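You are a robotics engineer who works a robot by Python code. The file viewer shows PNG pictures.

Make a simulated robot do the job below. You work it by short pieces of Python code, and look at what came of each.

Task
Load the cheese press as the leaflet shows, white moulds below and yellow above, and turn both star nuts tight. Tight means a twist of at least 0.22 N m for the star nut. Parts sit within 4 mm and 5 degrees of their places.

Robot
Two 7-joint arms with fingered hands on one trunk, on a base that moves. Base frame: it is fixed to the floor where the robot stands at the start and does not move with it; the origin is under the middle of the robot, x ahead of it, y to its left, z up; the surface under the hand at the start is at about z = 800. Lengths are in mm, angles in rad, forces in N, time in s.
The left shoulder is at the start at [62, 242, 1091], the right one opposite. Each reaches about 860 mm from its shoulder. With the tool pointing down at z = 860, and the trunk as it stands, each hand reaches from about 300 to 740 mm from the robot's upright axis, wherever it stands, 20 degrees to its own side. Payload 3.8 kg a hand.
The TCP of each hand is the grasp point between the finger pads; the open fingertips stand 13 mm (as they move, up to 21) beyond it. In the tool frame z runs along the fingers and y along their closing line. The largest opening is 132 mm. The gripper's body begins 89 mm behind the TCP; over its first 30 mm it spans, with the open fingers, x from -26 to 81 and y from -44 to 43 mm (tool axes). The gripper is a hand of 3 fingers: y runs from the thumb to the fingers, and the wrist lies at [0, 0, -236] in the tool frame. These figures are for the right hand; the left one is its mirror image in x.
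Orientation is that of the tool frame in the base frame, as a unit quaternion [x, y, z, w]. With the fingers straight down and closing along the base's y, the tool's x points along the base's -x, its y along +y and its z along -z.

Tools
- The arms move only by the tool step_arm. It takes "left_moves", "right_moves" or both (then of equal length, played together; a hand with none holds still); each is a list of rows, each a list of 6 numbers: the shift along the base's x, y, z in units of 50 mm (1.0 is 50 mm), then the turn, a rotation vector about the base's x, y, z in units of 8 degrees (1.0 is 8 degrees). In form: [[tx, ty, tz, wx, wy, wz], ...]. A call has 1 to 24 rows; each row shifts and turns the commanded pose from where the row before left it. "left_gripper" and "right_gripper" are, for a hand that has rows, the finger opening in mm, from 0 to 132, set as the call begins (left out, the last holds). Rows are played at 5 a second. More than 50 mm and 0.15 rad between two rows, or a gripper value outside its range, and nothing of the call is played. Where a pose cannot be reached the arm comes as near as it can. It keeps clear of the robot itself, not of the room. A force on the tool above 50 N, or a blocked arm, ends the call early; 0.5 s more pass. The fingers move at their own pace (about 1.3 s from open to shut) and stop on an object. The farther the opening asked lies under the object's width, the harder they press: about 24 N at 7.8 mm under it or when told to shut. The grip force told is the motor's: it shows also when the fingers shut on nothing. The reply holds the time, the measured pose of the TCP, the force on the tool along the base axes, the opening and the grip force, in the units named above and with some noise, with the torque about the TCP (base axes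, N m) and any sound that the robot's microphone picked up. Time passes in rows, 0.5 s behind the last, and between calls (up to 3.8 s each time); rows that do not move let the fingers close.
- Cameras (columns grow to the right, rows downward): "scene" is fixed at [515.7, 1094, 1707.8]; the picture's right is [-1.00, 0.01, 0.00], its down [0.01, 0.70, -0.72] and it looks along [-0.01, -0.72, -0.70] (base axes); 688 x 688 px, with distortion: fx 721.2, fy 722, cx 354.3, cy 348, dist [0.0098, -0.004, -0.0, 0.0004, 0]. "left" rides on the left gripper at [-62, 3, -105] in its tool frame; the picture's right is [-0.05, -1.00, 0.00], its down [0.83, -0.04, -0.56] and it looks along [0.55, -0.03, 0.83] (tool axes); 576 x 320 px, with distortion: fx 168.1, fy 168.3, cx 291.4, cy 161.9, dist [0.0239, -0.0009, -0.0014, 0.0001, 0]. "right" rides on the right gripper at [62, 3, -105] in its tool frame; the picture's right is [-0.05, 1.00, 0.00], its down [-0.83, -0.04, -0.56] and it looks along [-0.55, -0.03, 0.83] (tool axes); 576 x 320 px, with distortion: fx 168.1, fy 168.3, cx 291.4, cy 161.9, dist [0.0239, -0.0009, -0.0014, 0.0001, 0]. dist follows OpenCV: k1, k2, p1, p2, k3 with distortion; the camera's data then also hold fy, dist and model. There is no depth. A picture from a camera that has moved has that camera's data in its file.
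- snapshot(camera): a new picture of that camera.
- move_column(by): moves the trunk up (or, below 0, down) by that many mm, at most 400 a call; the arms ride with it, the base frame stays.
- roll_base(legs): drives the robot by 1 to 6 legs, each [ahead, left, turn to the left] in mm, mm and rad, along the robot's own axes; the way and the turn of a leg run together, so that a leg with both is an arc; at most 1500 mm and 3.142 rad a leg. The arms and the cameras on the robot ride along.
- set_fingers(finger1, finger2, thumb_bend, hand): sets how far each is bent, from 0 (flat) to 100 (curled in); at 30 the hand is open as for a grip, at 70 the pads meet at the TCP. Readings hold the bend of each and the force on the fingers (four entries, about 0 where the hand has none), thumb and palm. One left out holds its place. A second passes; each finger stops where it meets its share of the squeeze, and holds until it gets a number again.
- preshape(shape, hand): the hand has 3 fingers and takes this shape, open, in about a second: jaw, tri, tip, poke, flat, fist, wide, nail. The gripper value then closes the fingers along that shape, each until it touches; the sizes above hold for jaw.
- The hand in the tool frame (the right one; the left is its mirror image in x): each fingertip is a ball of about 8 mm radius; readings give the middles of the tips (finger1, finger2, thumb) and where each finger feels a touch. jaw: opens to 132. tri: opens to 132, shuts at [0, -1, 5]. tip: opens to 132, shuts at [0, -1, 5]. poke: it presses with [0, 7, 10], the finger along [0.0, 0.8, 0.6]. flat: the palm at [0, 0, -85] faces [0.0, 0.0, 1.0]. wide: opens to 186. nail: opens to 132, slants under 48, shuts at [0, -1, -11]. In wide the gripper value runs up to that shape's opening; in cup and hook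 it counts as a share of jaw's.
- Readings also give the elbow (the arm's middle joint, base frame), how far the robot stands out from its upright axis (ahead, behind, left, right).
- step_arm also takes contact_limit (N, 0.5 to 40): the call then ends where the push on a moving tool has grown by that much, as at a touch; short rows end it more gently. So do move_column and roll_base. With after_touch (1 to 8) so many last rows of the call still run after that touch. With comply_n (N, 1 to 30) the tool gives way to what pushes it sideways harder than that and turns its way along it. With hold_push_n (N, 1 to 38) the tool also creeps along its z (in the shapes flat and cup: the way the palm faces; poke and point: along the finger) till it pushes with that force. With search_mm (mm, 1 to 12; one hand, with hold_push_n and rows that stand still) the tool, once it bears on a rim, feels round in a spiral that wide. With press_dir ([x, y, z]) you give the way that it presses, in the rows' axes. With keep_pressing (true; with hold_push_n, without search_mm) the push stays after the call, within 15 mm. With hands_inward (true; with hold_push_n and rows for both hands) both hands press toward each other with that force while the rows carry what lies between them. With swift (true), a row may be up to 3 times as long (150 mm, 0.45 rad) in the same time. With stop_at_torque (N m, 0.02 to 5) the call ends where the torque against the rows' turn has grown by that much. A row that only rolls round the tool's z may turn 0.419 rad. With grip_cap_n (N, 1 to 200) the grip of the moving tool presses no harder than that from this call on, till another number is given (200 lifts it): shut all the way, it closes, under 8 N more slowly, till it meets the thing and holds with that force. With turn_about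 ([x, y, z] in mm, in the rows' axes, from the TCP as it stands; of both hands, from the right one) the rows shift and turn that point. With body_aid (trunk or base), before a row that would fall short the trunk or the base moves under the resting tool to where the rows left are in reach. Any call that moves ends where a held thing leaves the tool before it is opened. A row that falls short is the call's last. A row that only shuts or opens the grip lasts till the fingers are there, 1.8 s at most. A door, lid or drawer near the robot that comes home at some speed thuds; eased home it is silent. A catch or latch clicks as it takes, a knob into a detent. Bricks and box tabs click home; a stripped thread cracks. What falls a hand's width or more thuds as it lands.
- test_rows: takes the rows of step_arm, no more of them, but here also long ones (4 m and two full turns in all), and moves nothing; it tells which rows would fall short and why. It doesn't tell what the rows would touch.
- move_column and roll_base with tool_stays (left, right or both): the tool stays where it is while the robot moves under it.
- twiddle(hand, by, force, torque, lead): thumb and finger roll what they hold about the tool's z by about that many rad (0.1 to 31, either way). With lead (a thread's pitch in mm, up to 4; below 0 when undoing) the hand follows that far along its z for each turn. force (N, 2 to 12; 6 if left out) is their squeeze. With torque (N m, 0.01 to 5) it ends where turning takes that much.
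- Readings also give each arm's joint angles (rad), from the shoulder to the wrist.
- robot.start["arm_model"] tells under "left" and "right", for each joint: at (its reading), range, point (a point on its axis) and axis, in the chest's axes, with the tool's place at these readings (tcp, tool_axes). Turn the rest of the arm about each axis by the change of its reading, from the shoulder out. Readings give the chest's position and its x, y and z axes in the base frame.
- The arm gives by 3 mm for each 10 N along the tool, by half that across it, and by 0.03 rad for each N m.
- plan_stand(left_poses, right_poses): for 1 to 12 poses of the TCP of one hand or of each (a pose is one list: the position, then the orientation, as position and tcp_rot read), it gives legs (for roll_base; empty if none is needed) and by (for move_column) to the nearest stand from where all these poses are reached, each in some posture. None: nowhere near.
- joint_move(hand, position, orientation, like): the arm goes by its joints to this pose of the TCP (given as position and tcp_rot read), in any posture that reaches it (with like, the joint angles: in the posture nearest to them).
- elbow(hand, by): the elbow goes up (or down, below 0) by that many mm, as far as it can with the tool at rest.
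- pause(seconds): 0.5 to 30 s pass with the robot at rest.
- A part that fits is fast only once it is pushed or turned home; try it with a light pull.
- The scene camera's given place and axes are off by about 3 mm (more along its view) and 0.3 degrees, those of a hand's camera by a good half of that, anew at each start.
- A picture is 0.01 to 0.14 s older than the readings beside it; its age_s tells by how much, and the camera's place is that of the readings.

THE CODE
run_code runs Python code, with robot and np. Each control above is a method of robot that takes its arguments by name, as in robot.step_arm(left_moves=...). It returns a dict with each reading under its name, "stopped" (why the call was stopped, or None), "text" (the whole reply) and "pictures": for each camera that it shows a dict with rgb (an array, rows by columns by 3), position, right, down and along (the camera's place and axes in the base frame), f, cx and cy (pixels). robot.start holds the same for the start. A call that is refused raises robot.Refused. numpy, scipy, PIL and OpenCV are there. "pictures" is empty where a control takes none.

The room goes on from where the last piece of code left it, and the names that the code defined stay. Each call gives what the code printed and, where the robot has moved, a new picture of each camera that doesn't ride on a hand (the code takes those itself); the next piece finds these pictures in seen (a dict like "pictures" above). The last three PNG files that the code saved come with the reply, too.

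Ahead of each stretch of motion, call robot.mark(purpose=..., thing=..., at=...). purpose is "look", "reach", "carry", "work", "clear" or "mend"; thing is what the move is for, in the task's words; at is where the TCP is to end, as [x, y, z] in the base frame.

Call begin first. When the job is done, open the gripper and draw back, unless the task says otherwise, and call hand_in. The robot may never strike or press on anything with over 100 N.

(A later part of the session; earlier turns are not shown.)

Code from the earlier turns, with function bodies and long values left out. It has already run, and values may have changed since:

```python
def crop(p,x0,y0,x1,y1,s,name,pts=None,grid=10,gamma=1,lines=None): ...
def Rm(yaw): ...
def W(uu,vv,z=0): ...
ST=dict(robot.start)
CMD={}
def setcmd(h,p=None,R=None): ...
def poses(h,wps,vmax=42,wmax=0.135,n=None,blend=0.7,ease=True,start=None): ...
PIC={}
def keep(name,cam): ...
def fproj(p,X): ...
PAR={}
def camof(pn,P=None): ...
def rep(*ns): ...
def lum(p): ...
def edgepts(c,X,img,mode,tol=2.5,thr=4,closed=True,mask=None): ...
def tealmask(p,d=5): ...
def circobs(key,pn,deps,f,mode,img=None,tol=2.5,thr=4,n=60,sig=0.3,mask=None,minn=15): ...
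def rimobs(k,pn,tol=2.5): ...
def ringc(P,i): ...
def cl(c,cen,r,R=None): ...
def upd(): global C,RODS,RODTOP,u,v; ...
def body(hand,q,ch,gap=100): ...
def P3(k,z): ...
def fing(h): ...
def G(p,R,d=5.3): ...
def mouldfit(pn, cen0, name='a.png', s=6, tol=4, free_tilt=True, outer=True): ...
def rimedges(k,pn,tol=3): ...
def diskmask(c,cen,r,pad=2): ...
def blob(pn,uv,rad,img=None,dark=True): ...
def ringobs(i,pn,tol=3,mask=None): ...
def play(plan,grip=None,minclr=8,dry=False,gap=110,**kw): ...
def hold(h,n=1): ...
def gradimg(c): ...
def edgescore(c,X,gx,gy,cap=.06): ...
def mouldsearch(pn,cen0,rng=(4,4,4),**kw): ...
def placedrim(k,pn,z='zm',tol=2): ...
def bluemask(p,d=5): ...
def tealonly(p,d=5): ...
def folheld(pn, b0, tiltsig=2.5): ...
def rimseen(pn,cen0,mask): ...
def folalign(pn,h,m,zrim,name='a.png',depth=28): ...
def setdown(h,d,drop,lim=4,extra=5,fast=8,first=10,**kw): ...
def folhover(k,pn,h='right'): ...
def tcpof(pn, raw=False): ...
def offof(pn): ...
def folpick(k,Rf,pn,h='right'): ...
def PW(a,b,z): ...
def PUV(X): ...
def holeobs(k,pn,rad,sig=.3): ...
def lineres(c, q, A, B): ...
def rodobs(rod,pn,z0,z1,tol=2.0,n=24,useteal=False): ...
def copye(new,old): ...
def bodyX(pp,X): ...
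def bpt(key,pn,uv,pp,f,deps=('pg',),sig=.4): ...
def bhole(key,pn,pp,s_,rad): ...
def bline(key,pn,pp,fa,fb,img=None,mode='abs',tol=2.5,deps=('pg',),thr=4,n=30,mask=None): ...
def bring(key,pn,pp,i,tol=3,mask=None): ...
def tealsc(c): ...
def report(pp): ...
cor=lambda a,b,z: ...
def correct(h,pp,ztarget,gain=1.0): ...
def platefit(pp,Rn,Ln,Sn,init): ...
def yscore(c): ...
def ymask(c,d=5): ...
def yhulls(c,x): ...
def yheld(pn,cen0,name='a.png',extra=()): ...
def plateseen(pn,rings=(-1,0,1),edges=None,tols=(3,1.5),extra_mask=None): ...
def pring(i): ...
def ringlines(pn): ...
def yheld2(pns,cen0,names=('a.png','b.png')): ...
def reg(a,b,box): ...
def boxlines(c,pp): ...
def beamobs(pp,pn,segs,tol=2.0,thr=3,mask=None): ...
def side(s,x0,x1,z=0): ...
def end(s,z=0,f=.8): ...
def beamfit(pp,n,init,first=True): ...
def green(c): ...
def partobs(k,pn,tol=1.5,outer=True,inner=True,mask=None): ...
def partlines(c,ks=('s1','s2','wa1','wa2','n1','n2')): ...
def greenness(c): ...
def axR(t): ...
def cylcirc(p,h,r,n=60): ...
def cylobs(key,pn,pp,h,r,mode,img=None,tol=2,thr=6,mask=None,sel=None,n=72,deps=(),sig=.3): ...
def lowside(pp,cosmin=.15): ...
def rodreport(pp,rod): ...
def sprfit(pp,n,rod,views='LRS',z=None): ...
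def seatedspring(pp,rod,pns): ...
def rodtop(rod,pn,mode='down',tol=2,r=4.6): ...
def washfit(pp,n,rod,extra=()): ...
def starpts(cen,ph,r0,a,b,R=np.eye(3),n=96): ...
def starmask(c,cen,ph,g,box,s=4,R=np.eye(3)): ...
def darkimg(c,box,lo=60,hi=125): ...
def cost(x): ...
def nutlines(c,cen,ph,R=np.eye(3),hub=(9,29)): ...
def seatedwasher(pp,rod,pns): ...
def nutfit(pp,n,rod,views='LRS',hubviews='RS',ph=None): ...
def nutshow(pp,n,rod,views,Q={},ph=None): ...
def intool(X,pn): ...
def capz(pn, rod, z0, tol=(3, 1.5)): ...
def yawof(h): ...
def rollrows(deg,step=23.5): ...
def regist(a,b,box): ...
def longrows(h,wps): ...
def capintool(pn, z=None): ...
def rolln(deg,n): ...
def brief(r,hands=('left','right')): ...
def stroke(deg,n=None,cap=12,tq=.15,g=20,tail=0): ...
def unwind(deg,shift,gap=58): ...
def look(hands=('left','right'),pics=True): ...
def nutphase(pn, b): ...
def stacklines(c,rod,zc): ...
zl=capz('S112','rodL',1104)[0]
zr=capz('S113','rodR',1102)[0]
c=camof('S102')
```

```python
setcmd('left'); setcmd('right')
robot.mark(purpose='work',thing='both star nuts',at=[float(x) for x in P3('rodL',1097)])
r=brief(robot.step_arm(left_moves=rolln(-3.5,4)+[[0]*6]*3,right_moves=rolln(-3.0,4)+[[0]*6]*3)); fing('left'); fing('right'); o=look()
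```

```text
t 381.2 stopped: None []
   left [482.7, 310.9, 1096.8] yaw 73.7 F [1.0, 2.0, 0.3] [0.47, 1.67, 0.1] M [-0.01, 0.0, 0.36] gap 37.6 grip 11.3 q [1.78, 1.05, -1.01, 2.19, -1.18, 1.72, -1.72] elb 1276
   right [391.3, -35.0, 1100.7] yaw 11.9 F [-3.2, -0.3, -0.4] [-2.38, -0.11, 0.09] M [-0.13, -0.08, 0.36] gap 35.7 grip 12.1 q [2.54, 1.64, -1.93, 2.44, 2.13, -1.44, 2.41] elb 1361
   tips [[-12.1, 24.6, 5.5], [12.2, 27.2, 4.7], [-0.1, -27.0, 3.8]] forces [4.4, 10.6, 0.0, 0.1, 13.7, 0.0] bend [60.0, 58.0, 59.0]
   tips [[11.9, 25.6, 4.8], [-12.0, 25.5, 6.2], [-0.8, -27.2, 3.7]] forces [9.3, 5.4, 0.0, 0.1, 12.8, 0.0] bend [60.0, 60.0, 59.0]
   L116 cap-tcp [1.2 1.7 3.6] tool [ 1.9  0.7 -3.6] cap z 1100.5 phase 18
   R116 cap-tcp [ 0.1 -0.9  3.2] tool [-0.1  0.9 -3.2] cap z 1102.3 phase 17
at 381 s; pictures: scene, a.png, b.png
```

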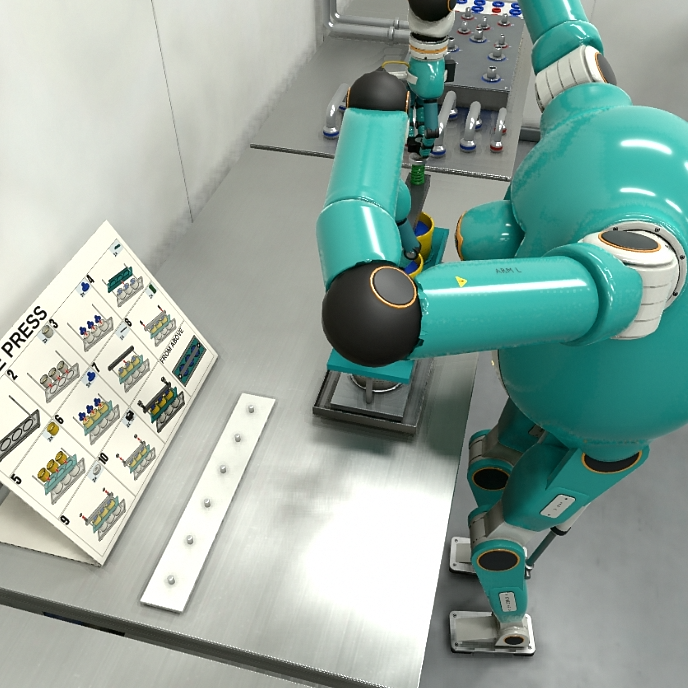

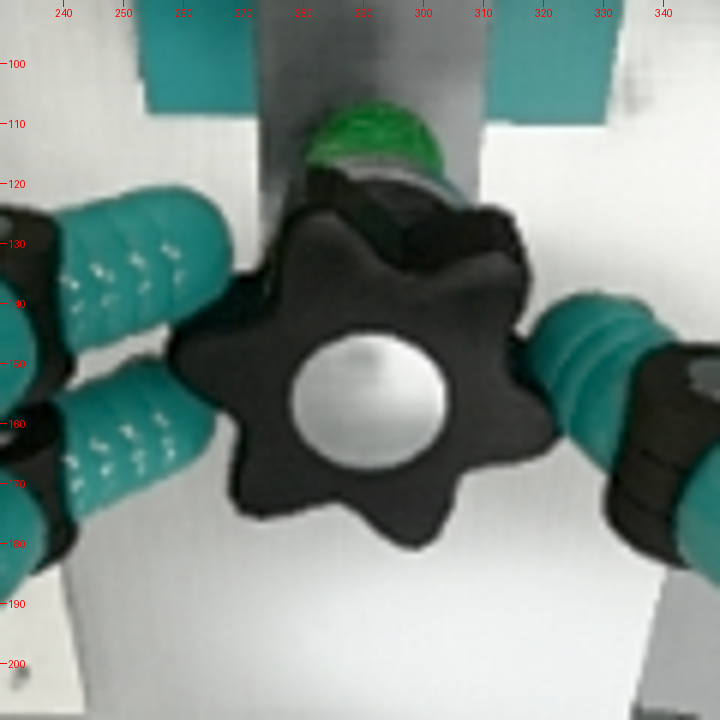

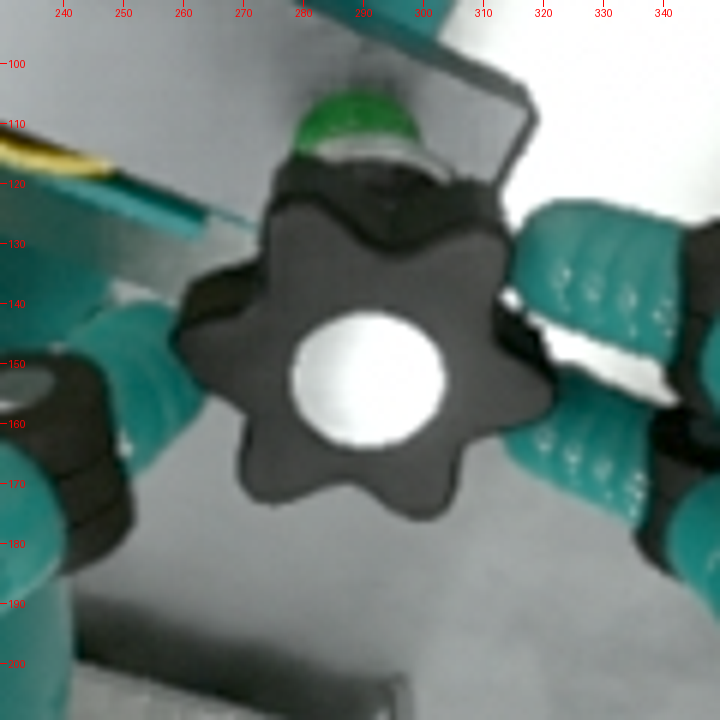

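```python
setcmd('left',None,Rm(yawof('left'))); setcmd('right',None,Rm(yawof('right')))
robot.mark(purpose='clear',thing='both star nuts',at=[float(x) for x in W(400,130,1080)])
pl,Rl=CMD['left']; pr,Rr=CMD['right']
psl=hold('left',2)+poses('left',[(pl+[0,0,62],Rl),(W(290,70,1165),Rm(135)),(W(400,130,1080),Rm(215))],wmax=.14,blend=.5)
psr=hold('right',2)+poses('right',[(pr+[0,0,60],Rr),(W(-330,150,1130),Rm(-35))],vmax=26,blend=.5)
print(len(psl),len(psr))
r=play({'left':psl,'right':psr},{'left':90,'right':90},gap=90,minclr=15)
keep('L120','left'); keep('R120','right'); keep('S120','scene')
crop(PIC['L120'],0,0,576,320,2,'a.png',grid=50,gamma=.8); crop(PIC['R120'],0,0,576,320,2,'b.png',grid=50,gamma=.8); crop(PIC['S120'],300,115,480,445,4,'c.png')
```

```text
23 14
  check left: rows 23 err 0.0 clr (37, 'finger-L') margin 0.17 q [1.76, 1.35, -1.32, 1.63, -1.3, 1.66, -0.17] elbow [ 436.  683. 1281.]
  check right: rows 23 err 0.0 clr (37, 'finger-R') margin 0.07 q [2.44, 1.71, -2.06, 1.79, 2.0, -1.63, 2.52] elbow [ 212. -292. 1336.]
t 387.4 stopped: None | base [157.9, 232.7, -0.109] chest [146.1, 234.7, 1177.5]
  left [663.3, 495.3, 1080.9] uv [401.6 128.4] yaw 214.2 z [ 0.003  0.009 -1.   ] F [0.0, -0.4, -0.2] M [-0.03, -0.02, -0.05] gap 86.8 grip 0.0
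    q [1.792, 1.358, -1.37, 1.648, -1.292, 1.644, -0.183] elbow [435.6, 681.3, 1288.2] clr (235, 'finger-L')
  right [499.4, -218.0, 1128.9] uv [-330.   149.2] yaw 324.6 z [ 0.001 -0.004 -1.   ] F [0.4, -0.2, 0.4] M [-0.02, 0.01, -0.03] gap 86.6 grip 0.1
    q [2.435, 1.71, -2.051, 1.796, 1.99, -1.635, 2.538] elbow [210.8, -291.4, 1334.2] clr (183, 'finger-R')
  extra: ["left joints allow a turn about the tool's z of: [2.793, -3.142]", "right joints allow a turn about the tool's z of: [0.524, -5.585]"]
    off cmd [-1.1  1.9  0.9] [ 0.54 -0.19 -0.81]
    off cmd [-0.8  0.2 -1.1] [-0.25 -0.04 -0.38]
at 387 s; pictures: scene, a.png, b.png, c.png
```

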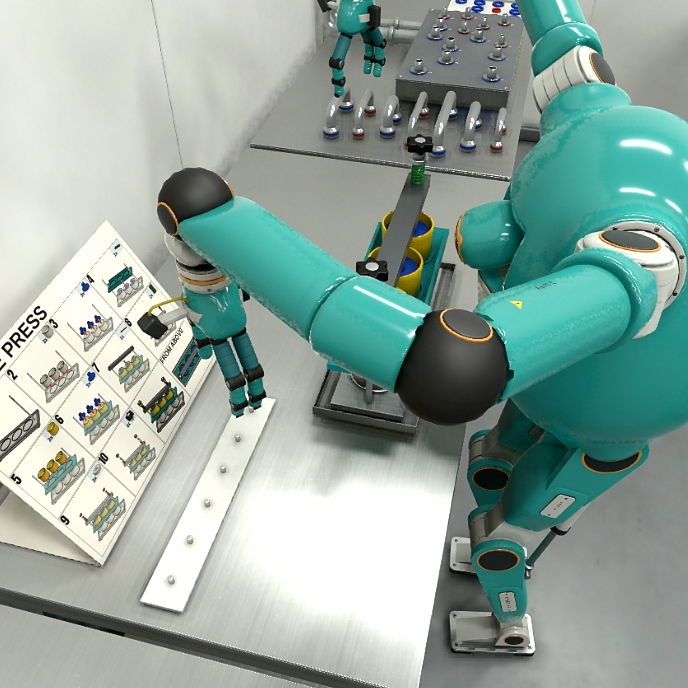

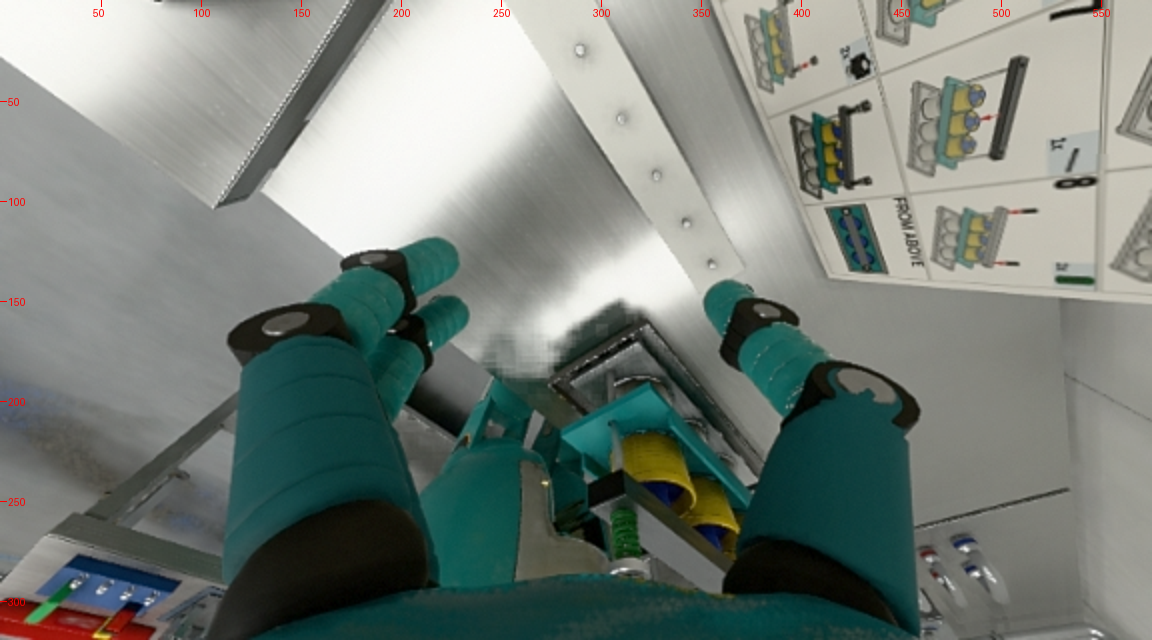

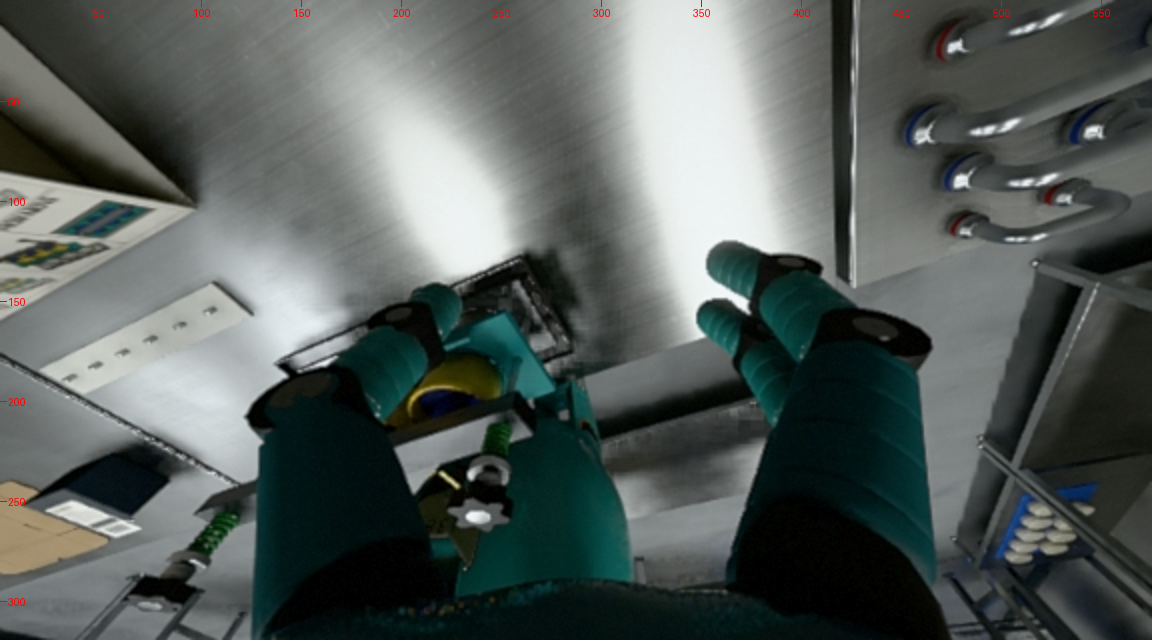

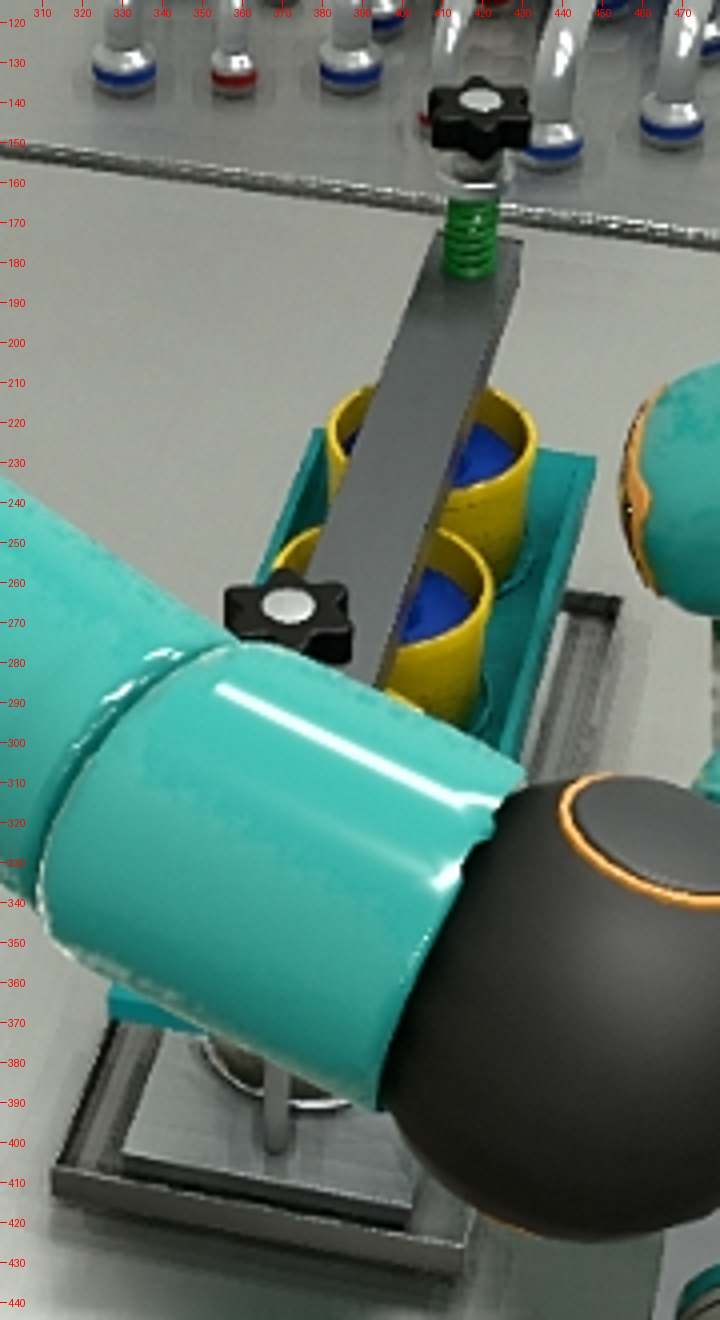

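```python
print('caps',capz('S120','rodL',1103),capz('S120','rodR',1103))
for nm,box in(('base/tray near end',(312,398,420,432)),('lower left mould',(350,384,388,392)),('plate far end',(432,224,450,250)),('right yellow mould',(416,208,436,245)),('middle yellow mould',(404,247,425,290)),('beam right end',(404,170,432,200)),('leaflet',(20,400,140,520)),('peg board',(140,560,200,612))):
    print(nm,regist('S70','S120',box))
crop(PIC['R120'],215,195,275,275,12,'a.png',gamma=.7); crop(PIC['R120'],55,235,135,315,12,'b.png',gamma=.7); crop(PIC['L120'],270,155,385,295,7,'c.png',gamma=.7)
```

```text
caps (1103.12, 0.43, 48) (1103.36, 0.11, 48)
base/tray near end [ 0.   -0.02]
lower left mould [-0.07 -0.04]
plate far end [0.03 0.  ]
right yellow mould [ 0.   -0.01]
middle yellow mould [-0.02 -0.03]
beam right end [ 0.07 -0.09]
leaflet [ 0. -0.]
peg board [-0.02 -0.  ]
at 387 s; pictures: a.png, b.png, c.png
```

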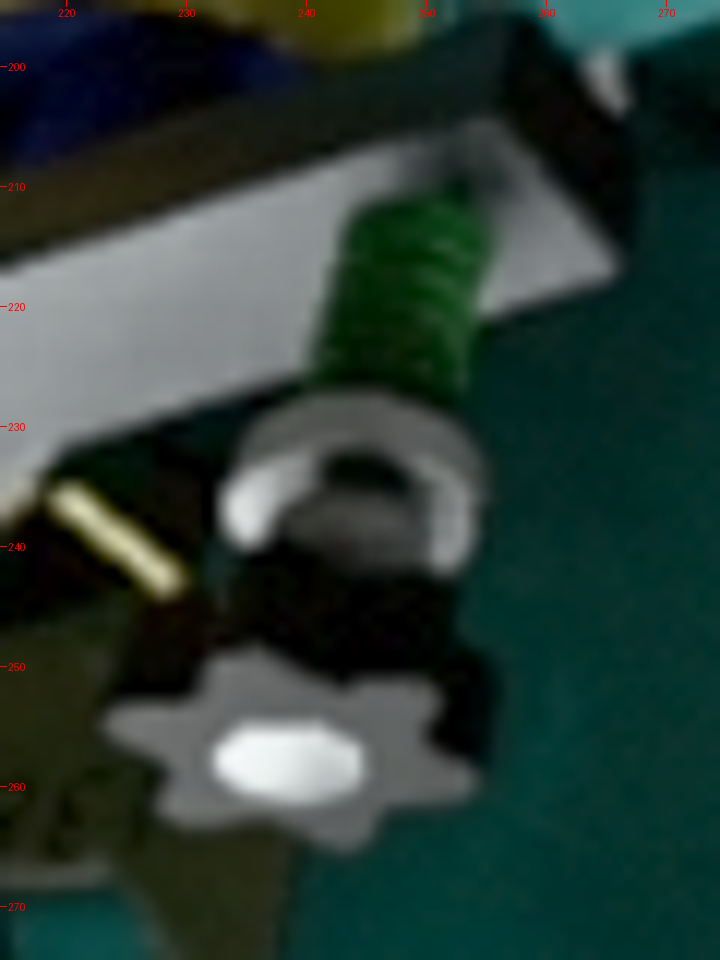

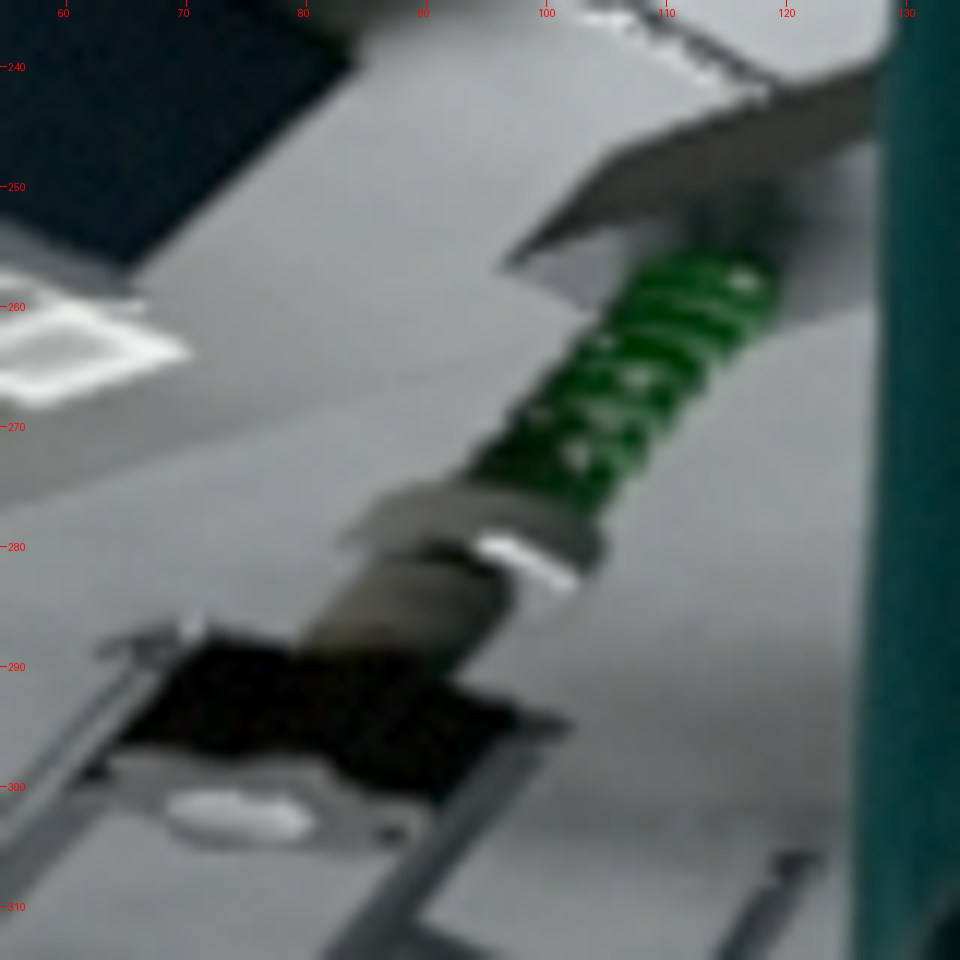

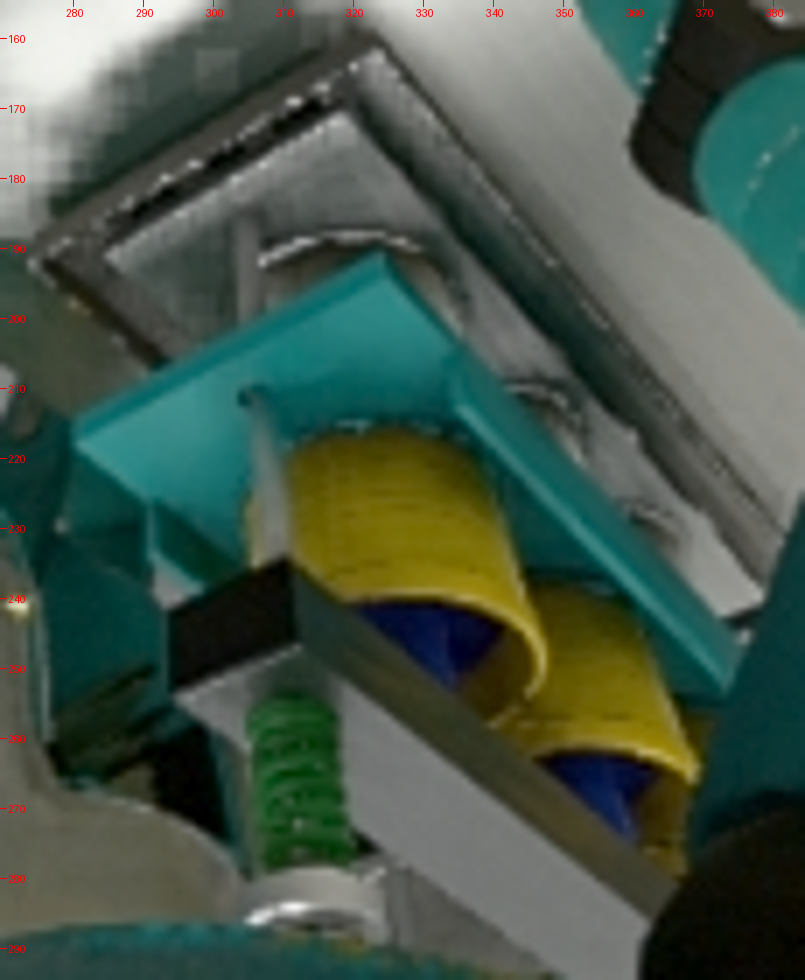

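```python
seatedspring('spR','rodR',[('R120',0)]); seatedwasher('wsR','rodR',[('R120','full')])
zc=capz('R120','rodR',1103)[0]; print('cap z from right camera',zc,'hub bottom',round(zc-PAR['hub'][1],1),'washer top',round(PAR['wsR'][2]+7.3,1))
c=camof('R120'); crop(c,220,215,265,270,18,'a.png',lines=stacklines(c,'rodR',zc),gamma=.6)
print(ST['left_finger_gap'],ST['right_finger_gap'])
```

```text
bottom [ 392.5  -34.5 1023.1] off u,v 0.34 -0.3 tilt deg u,v [0. 0.]
spR [ 3.9250e+02 -3.4500e+01  1.0231e+03  2.0000e-01  4.0000e-01] +- [0.2 0.2 0.4 2.8 2.8]
bottom [ 393.   -35.4 1063.1] off u,v -0.38 0.33 tilt deg u,v [0. 0.]
wsR [ 3.9300e+02 -3.5400e+01  1.0631e+03  5.0000e-01 -0.0000e+00] +- [0.2 0.2 0.4 2.9 2.9]
cap z from right camera 1102.11 hub bottom 1072.3 washer top 1070.4
86.8 86.6
at 387 s; pictures: a.png
```

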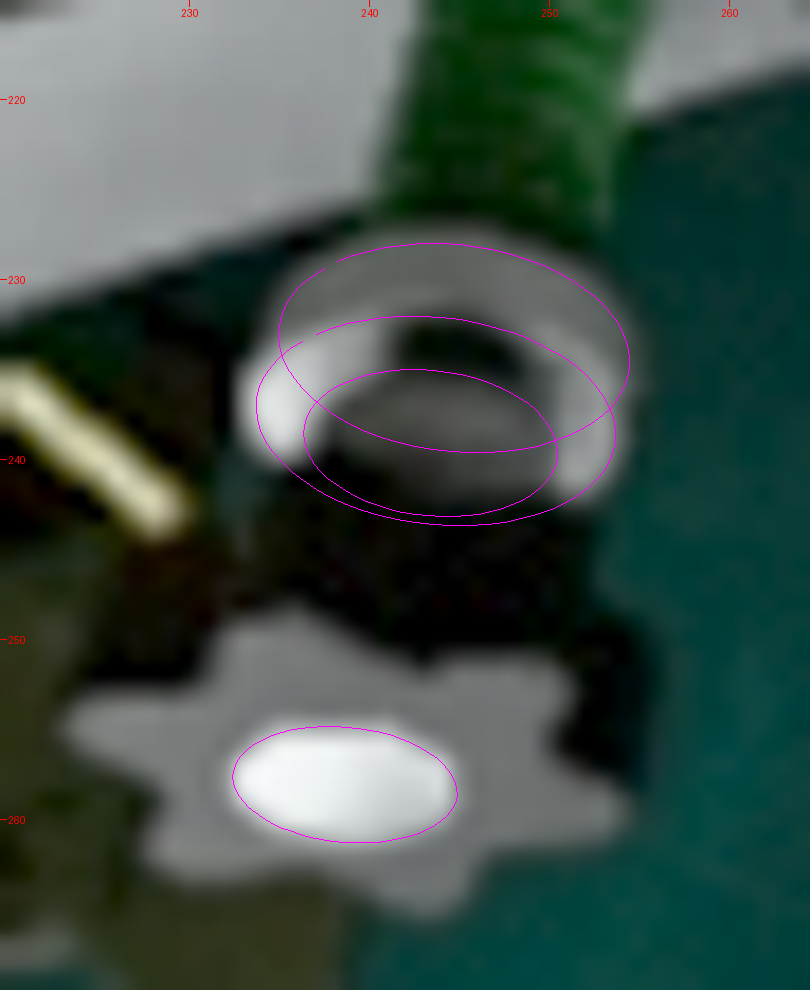

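Request:
hand_in()

```text
Handed in.
```

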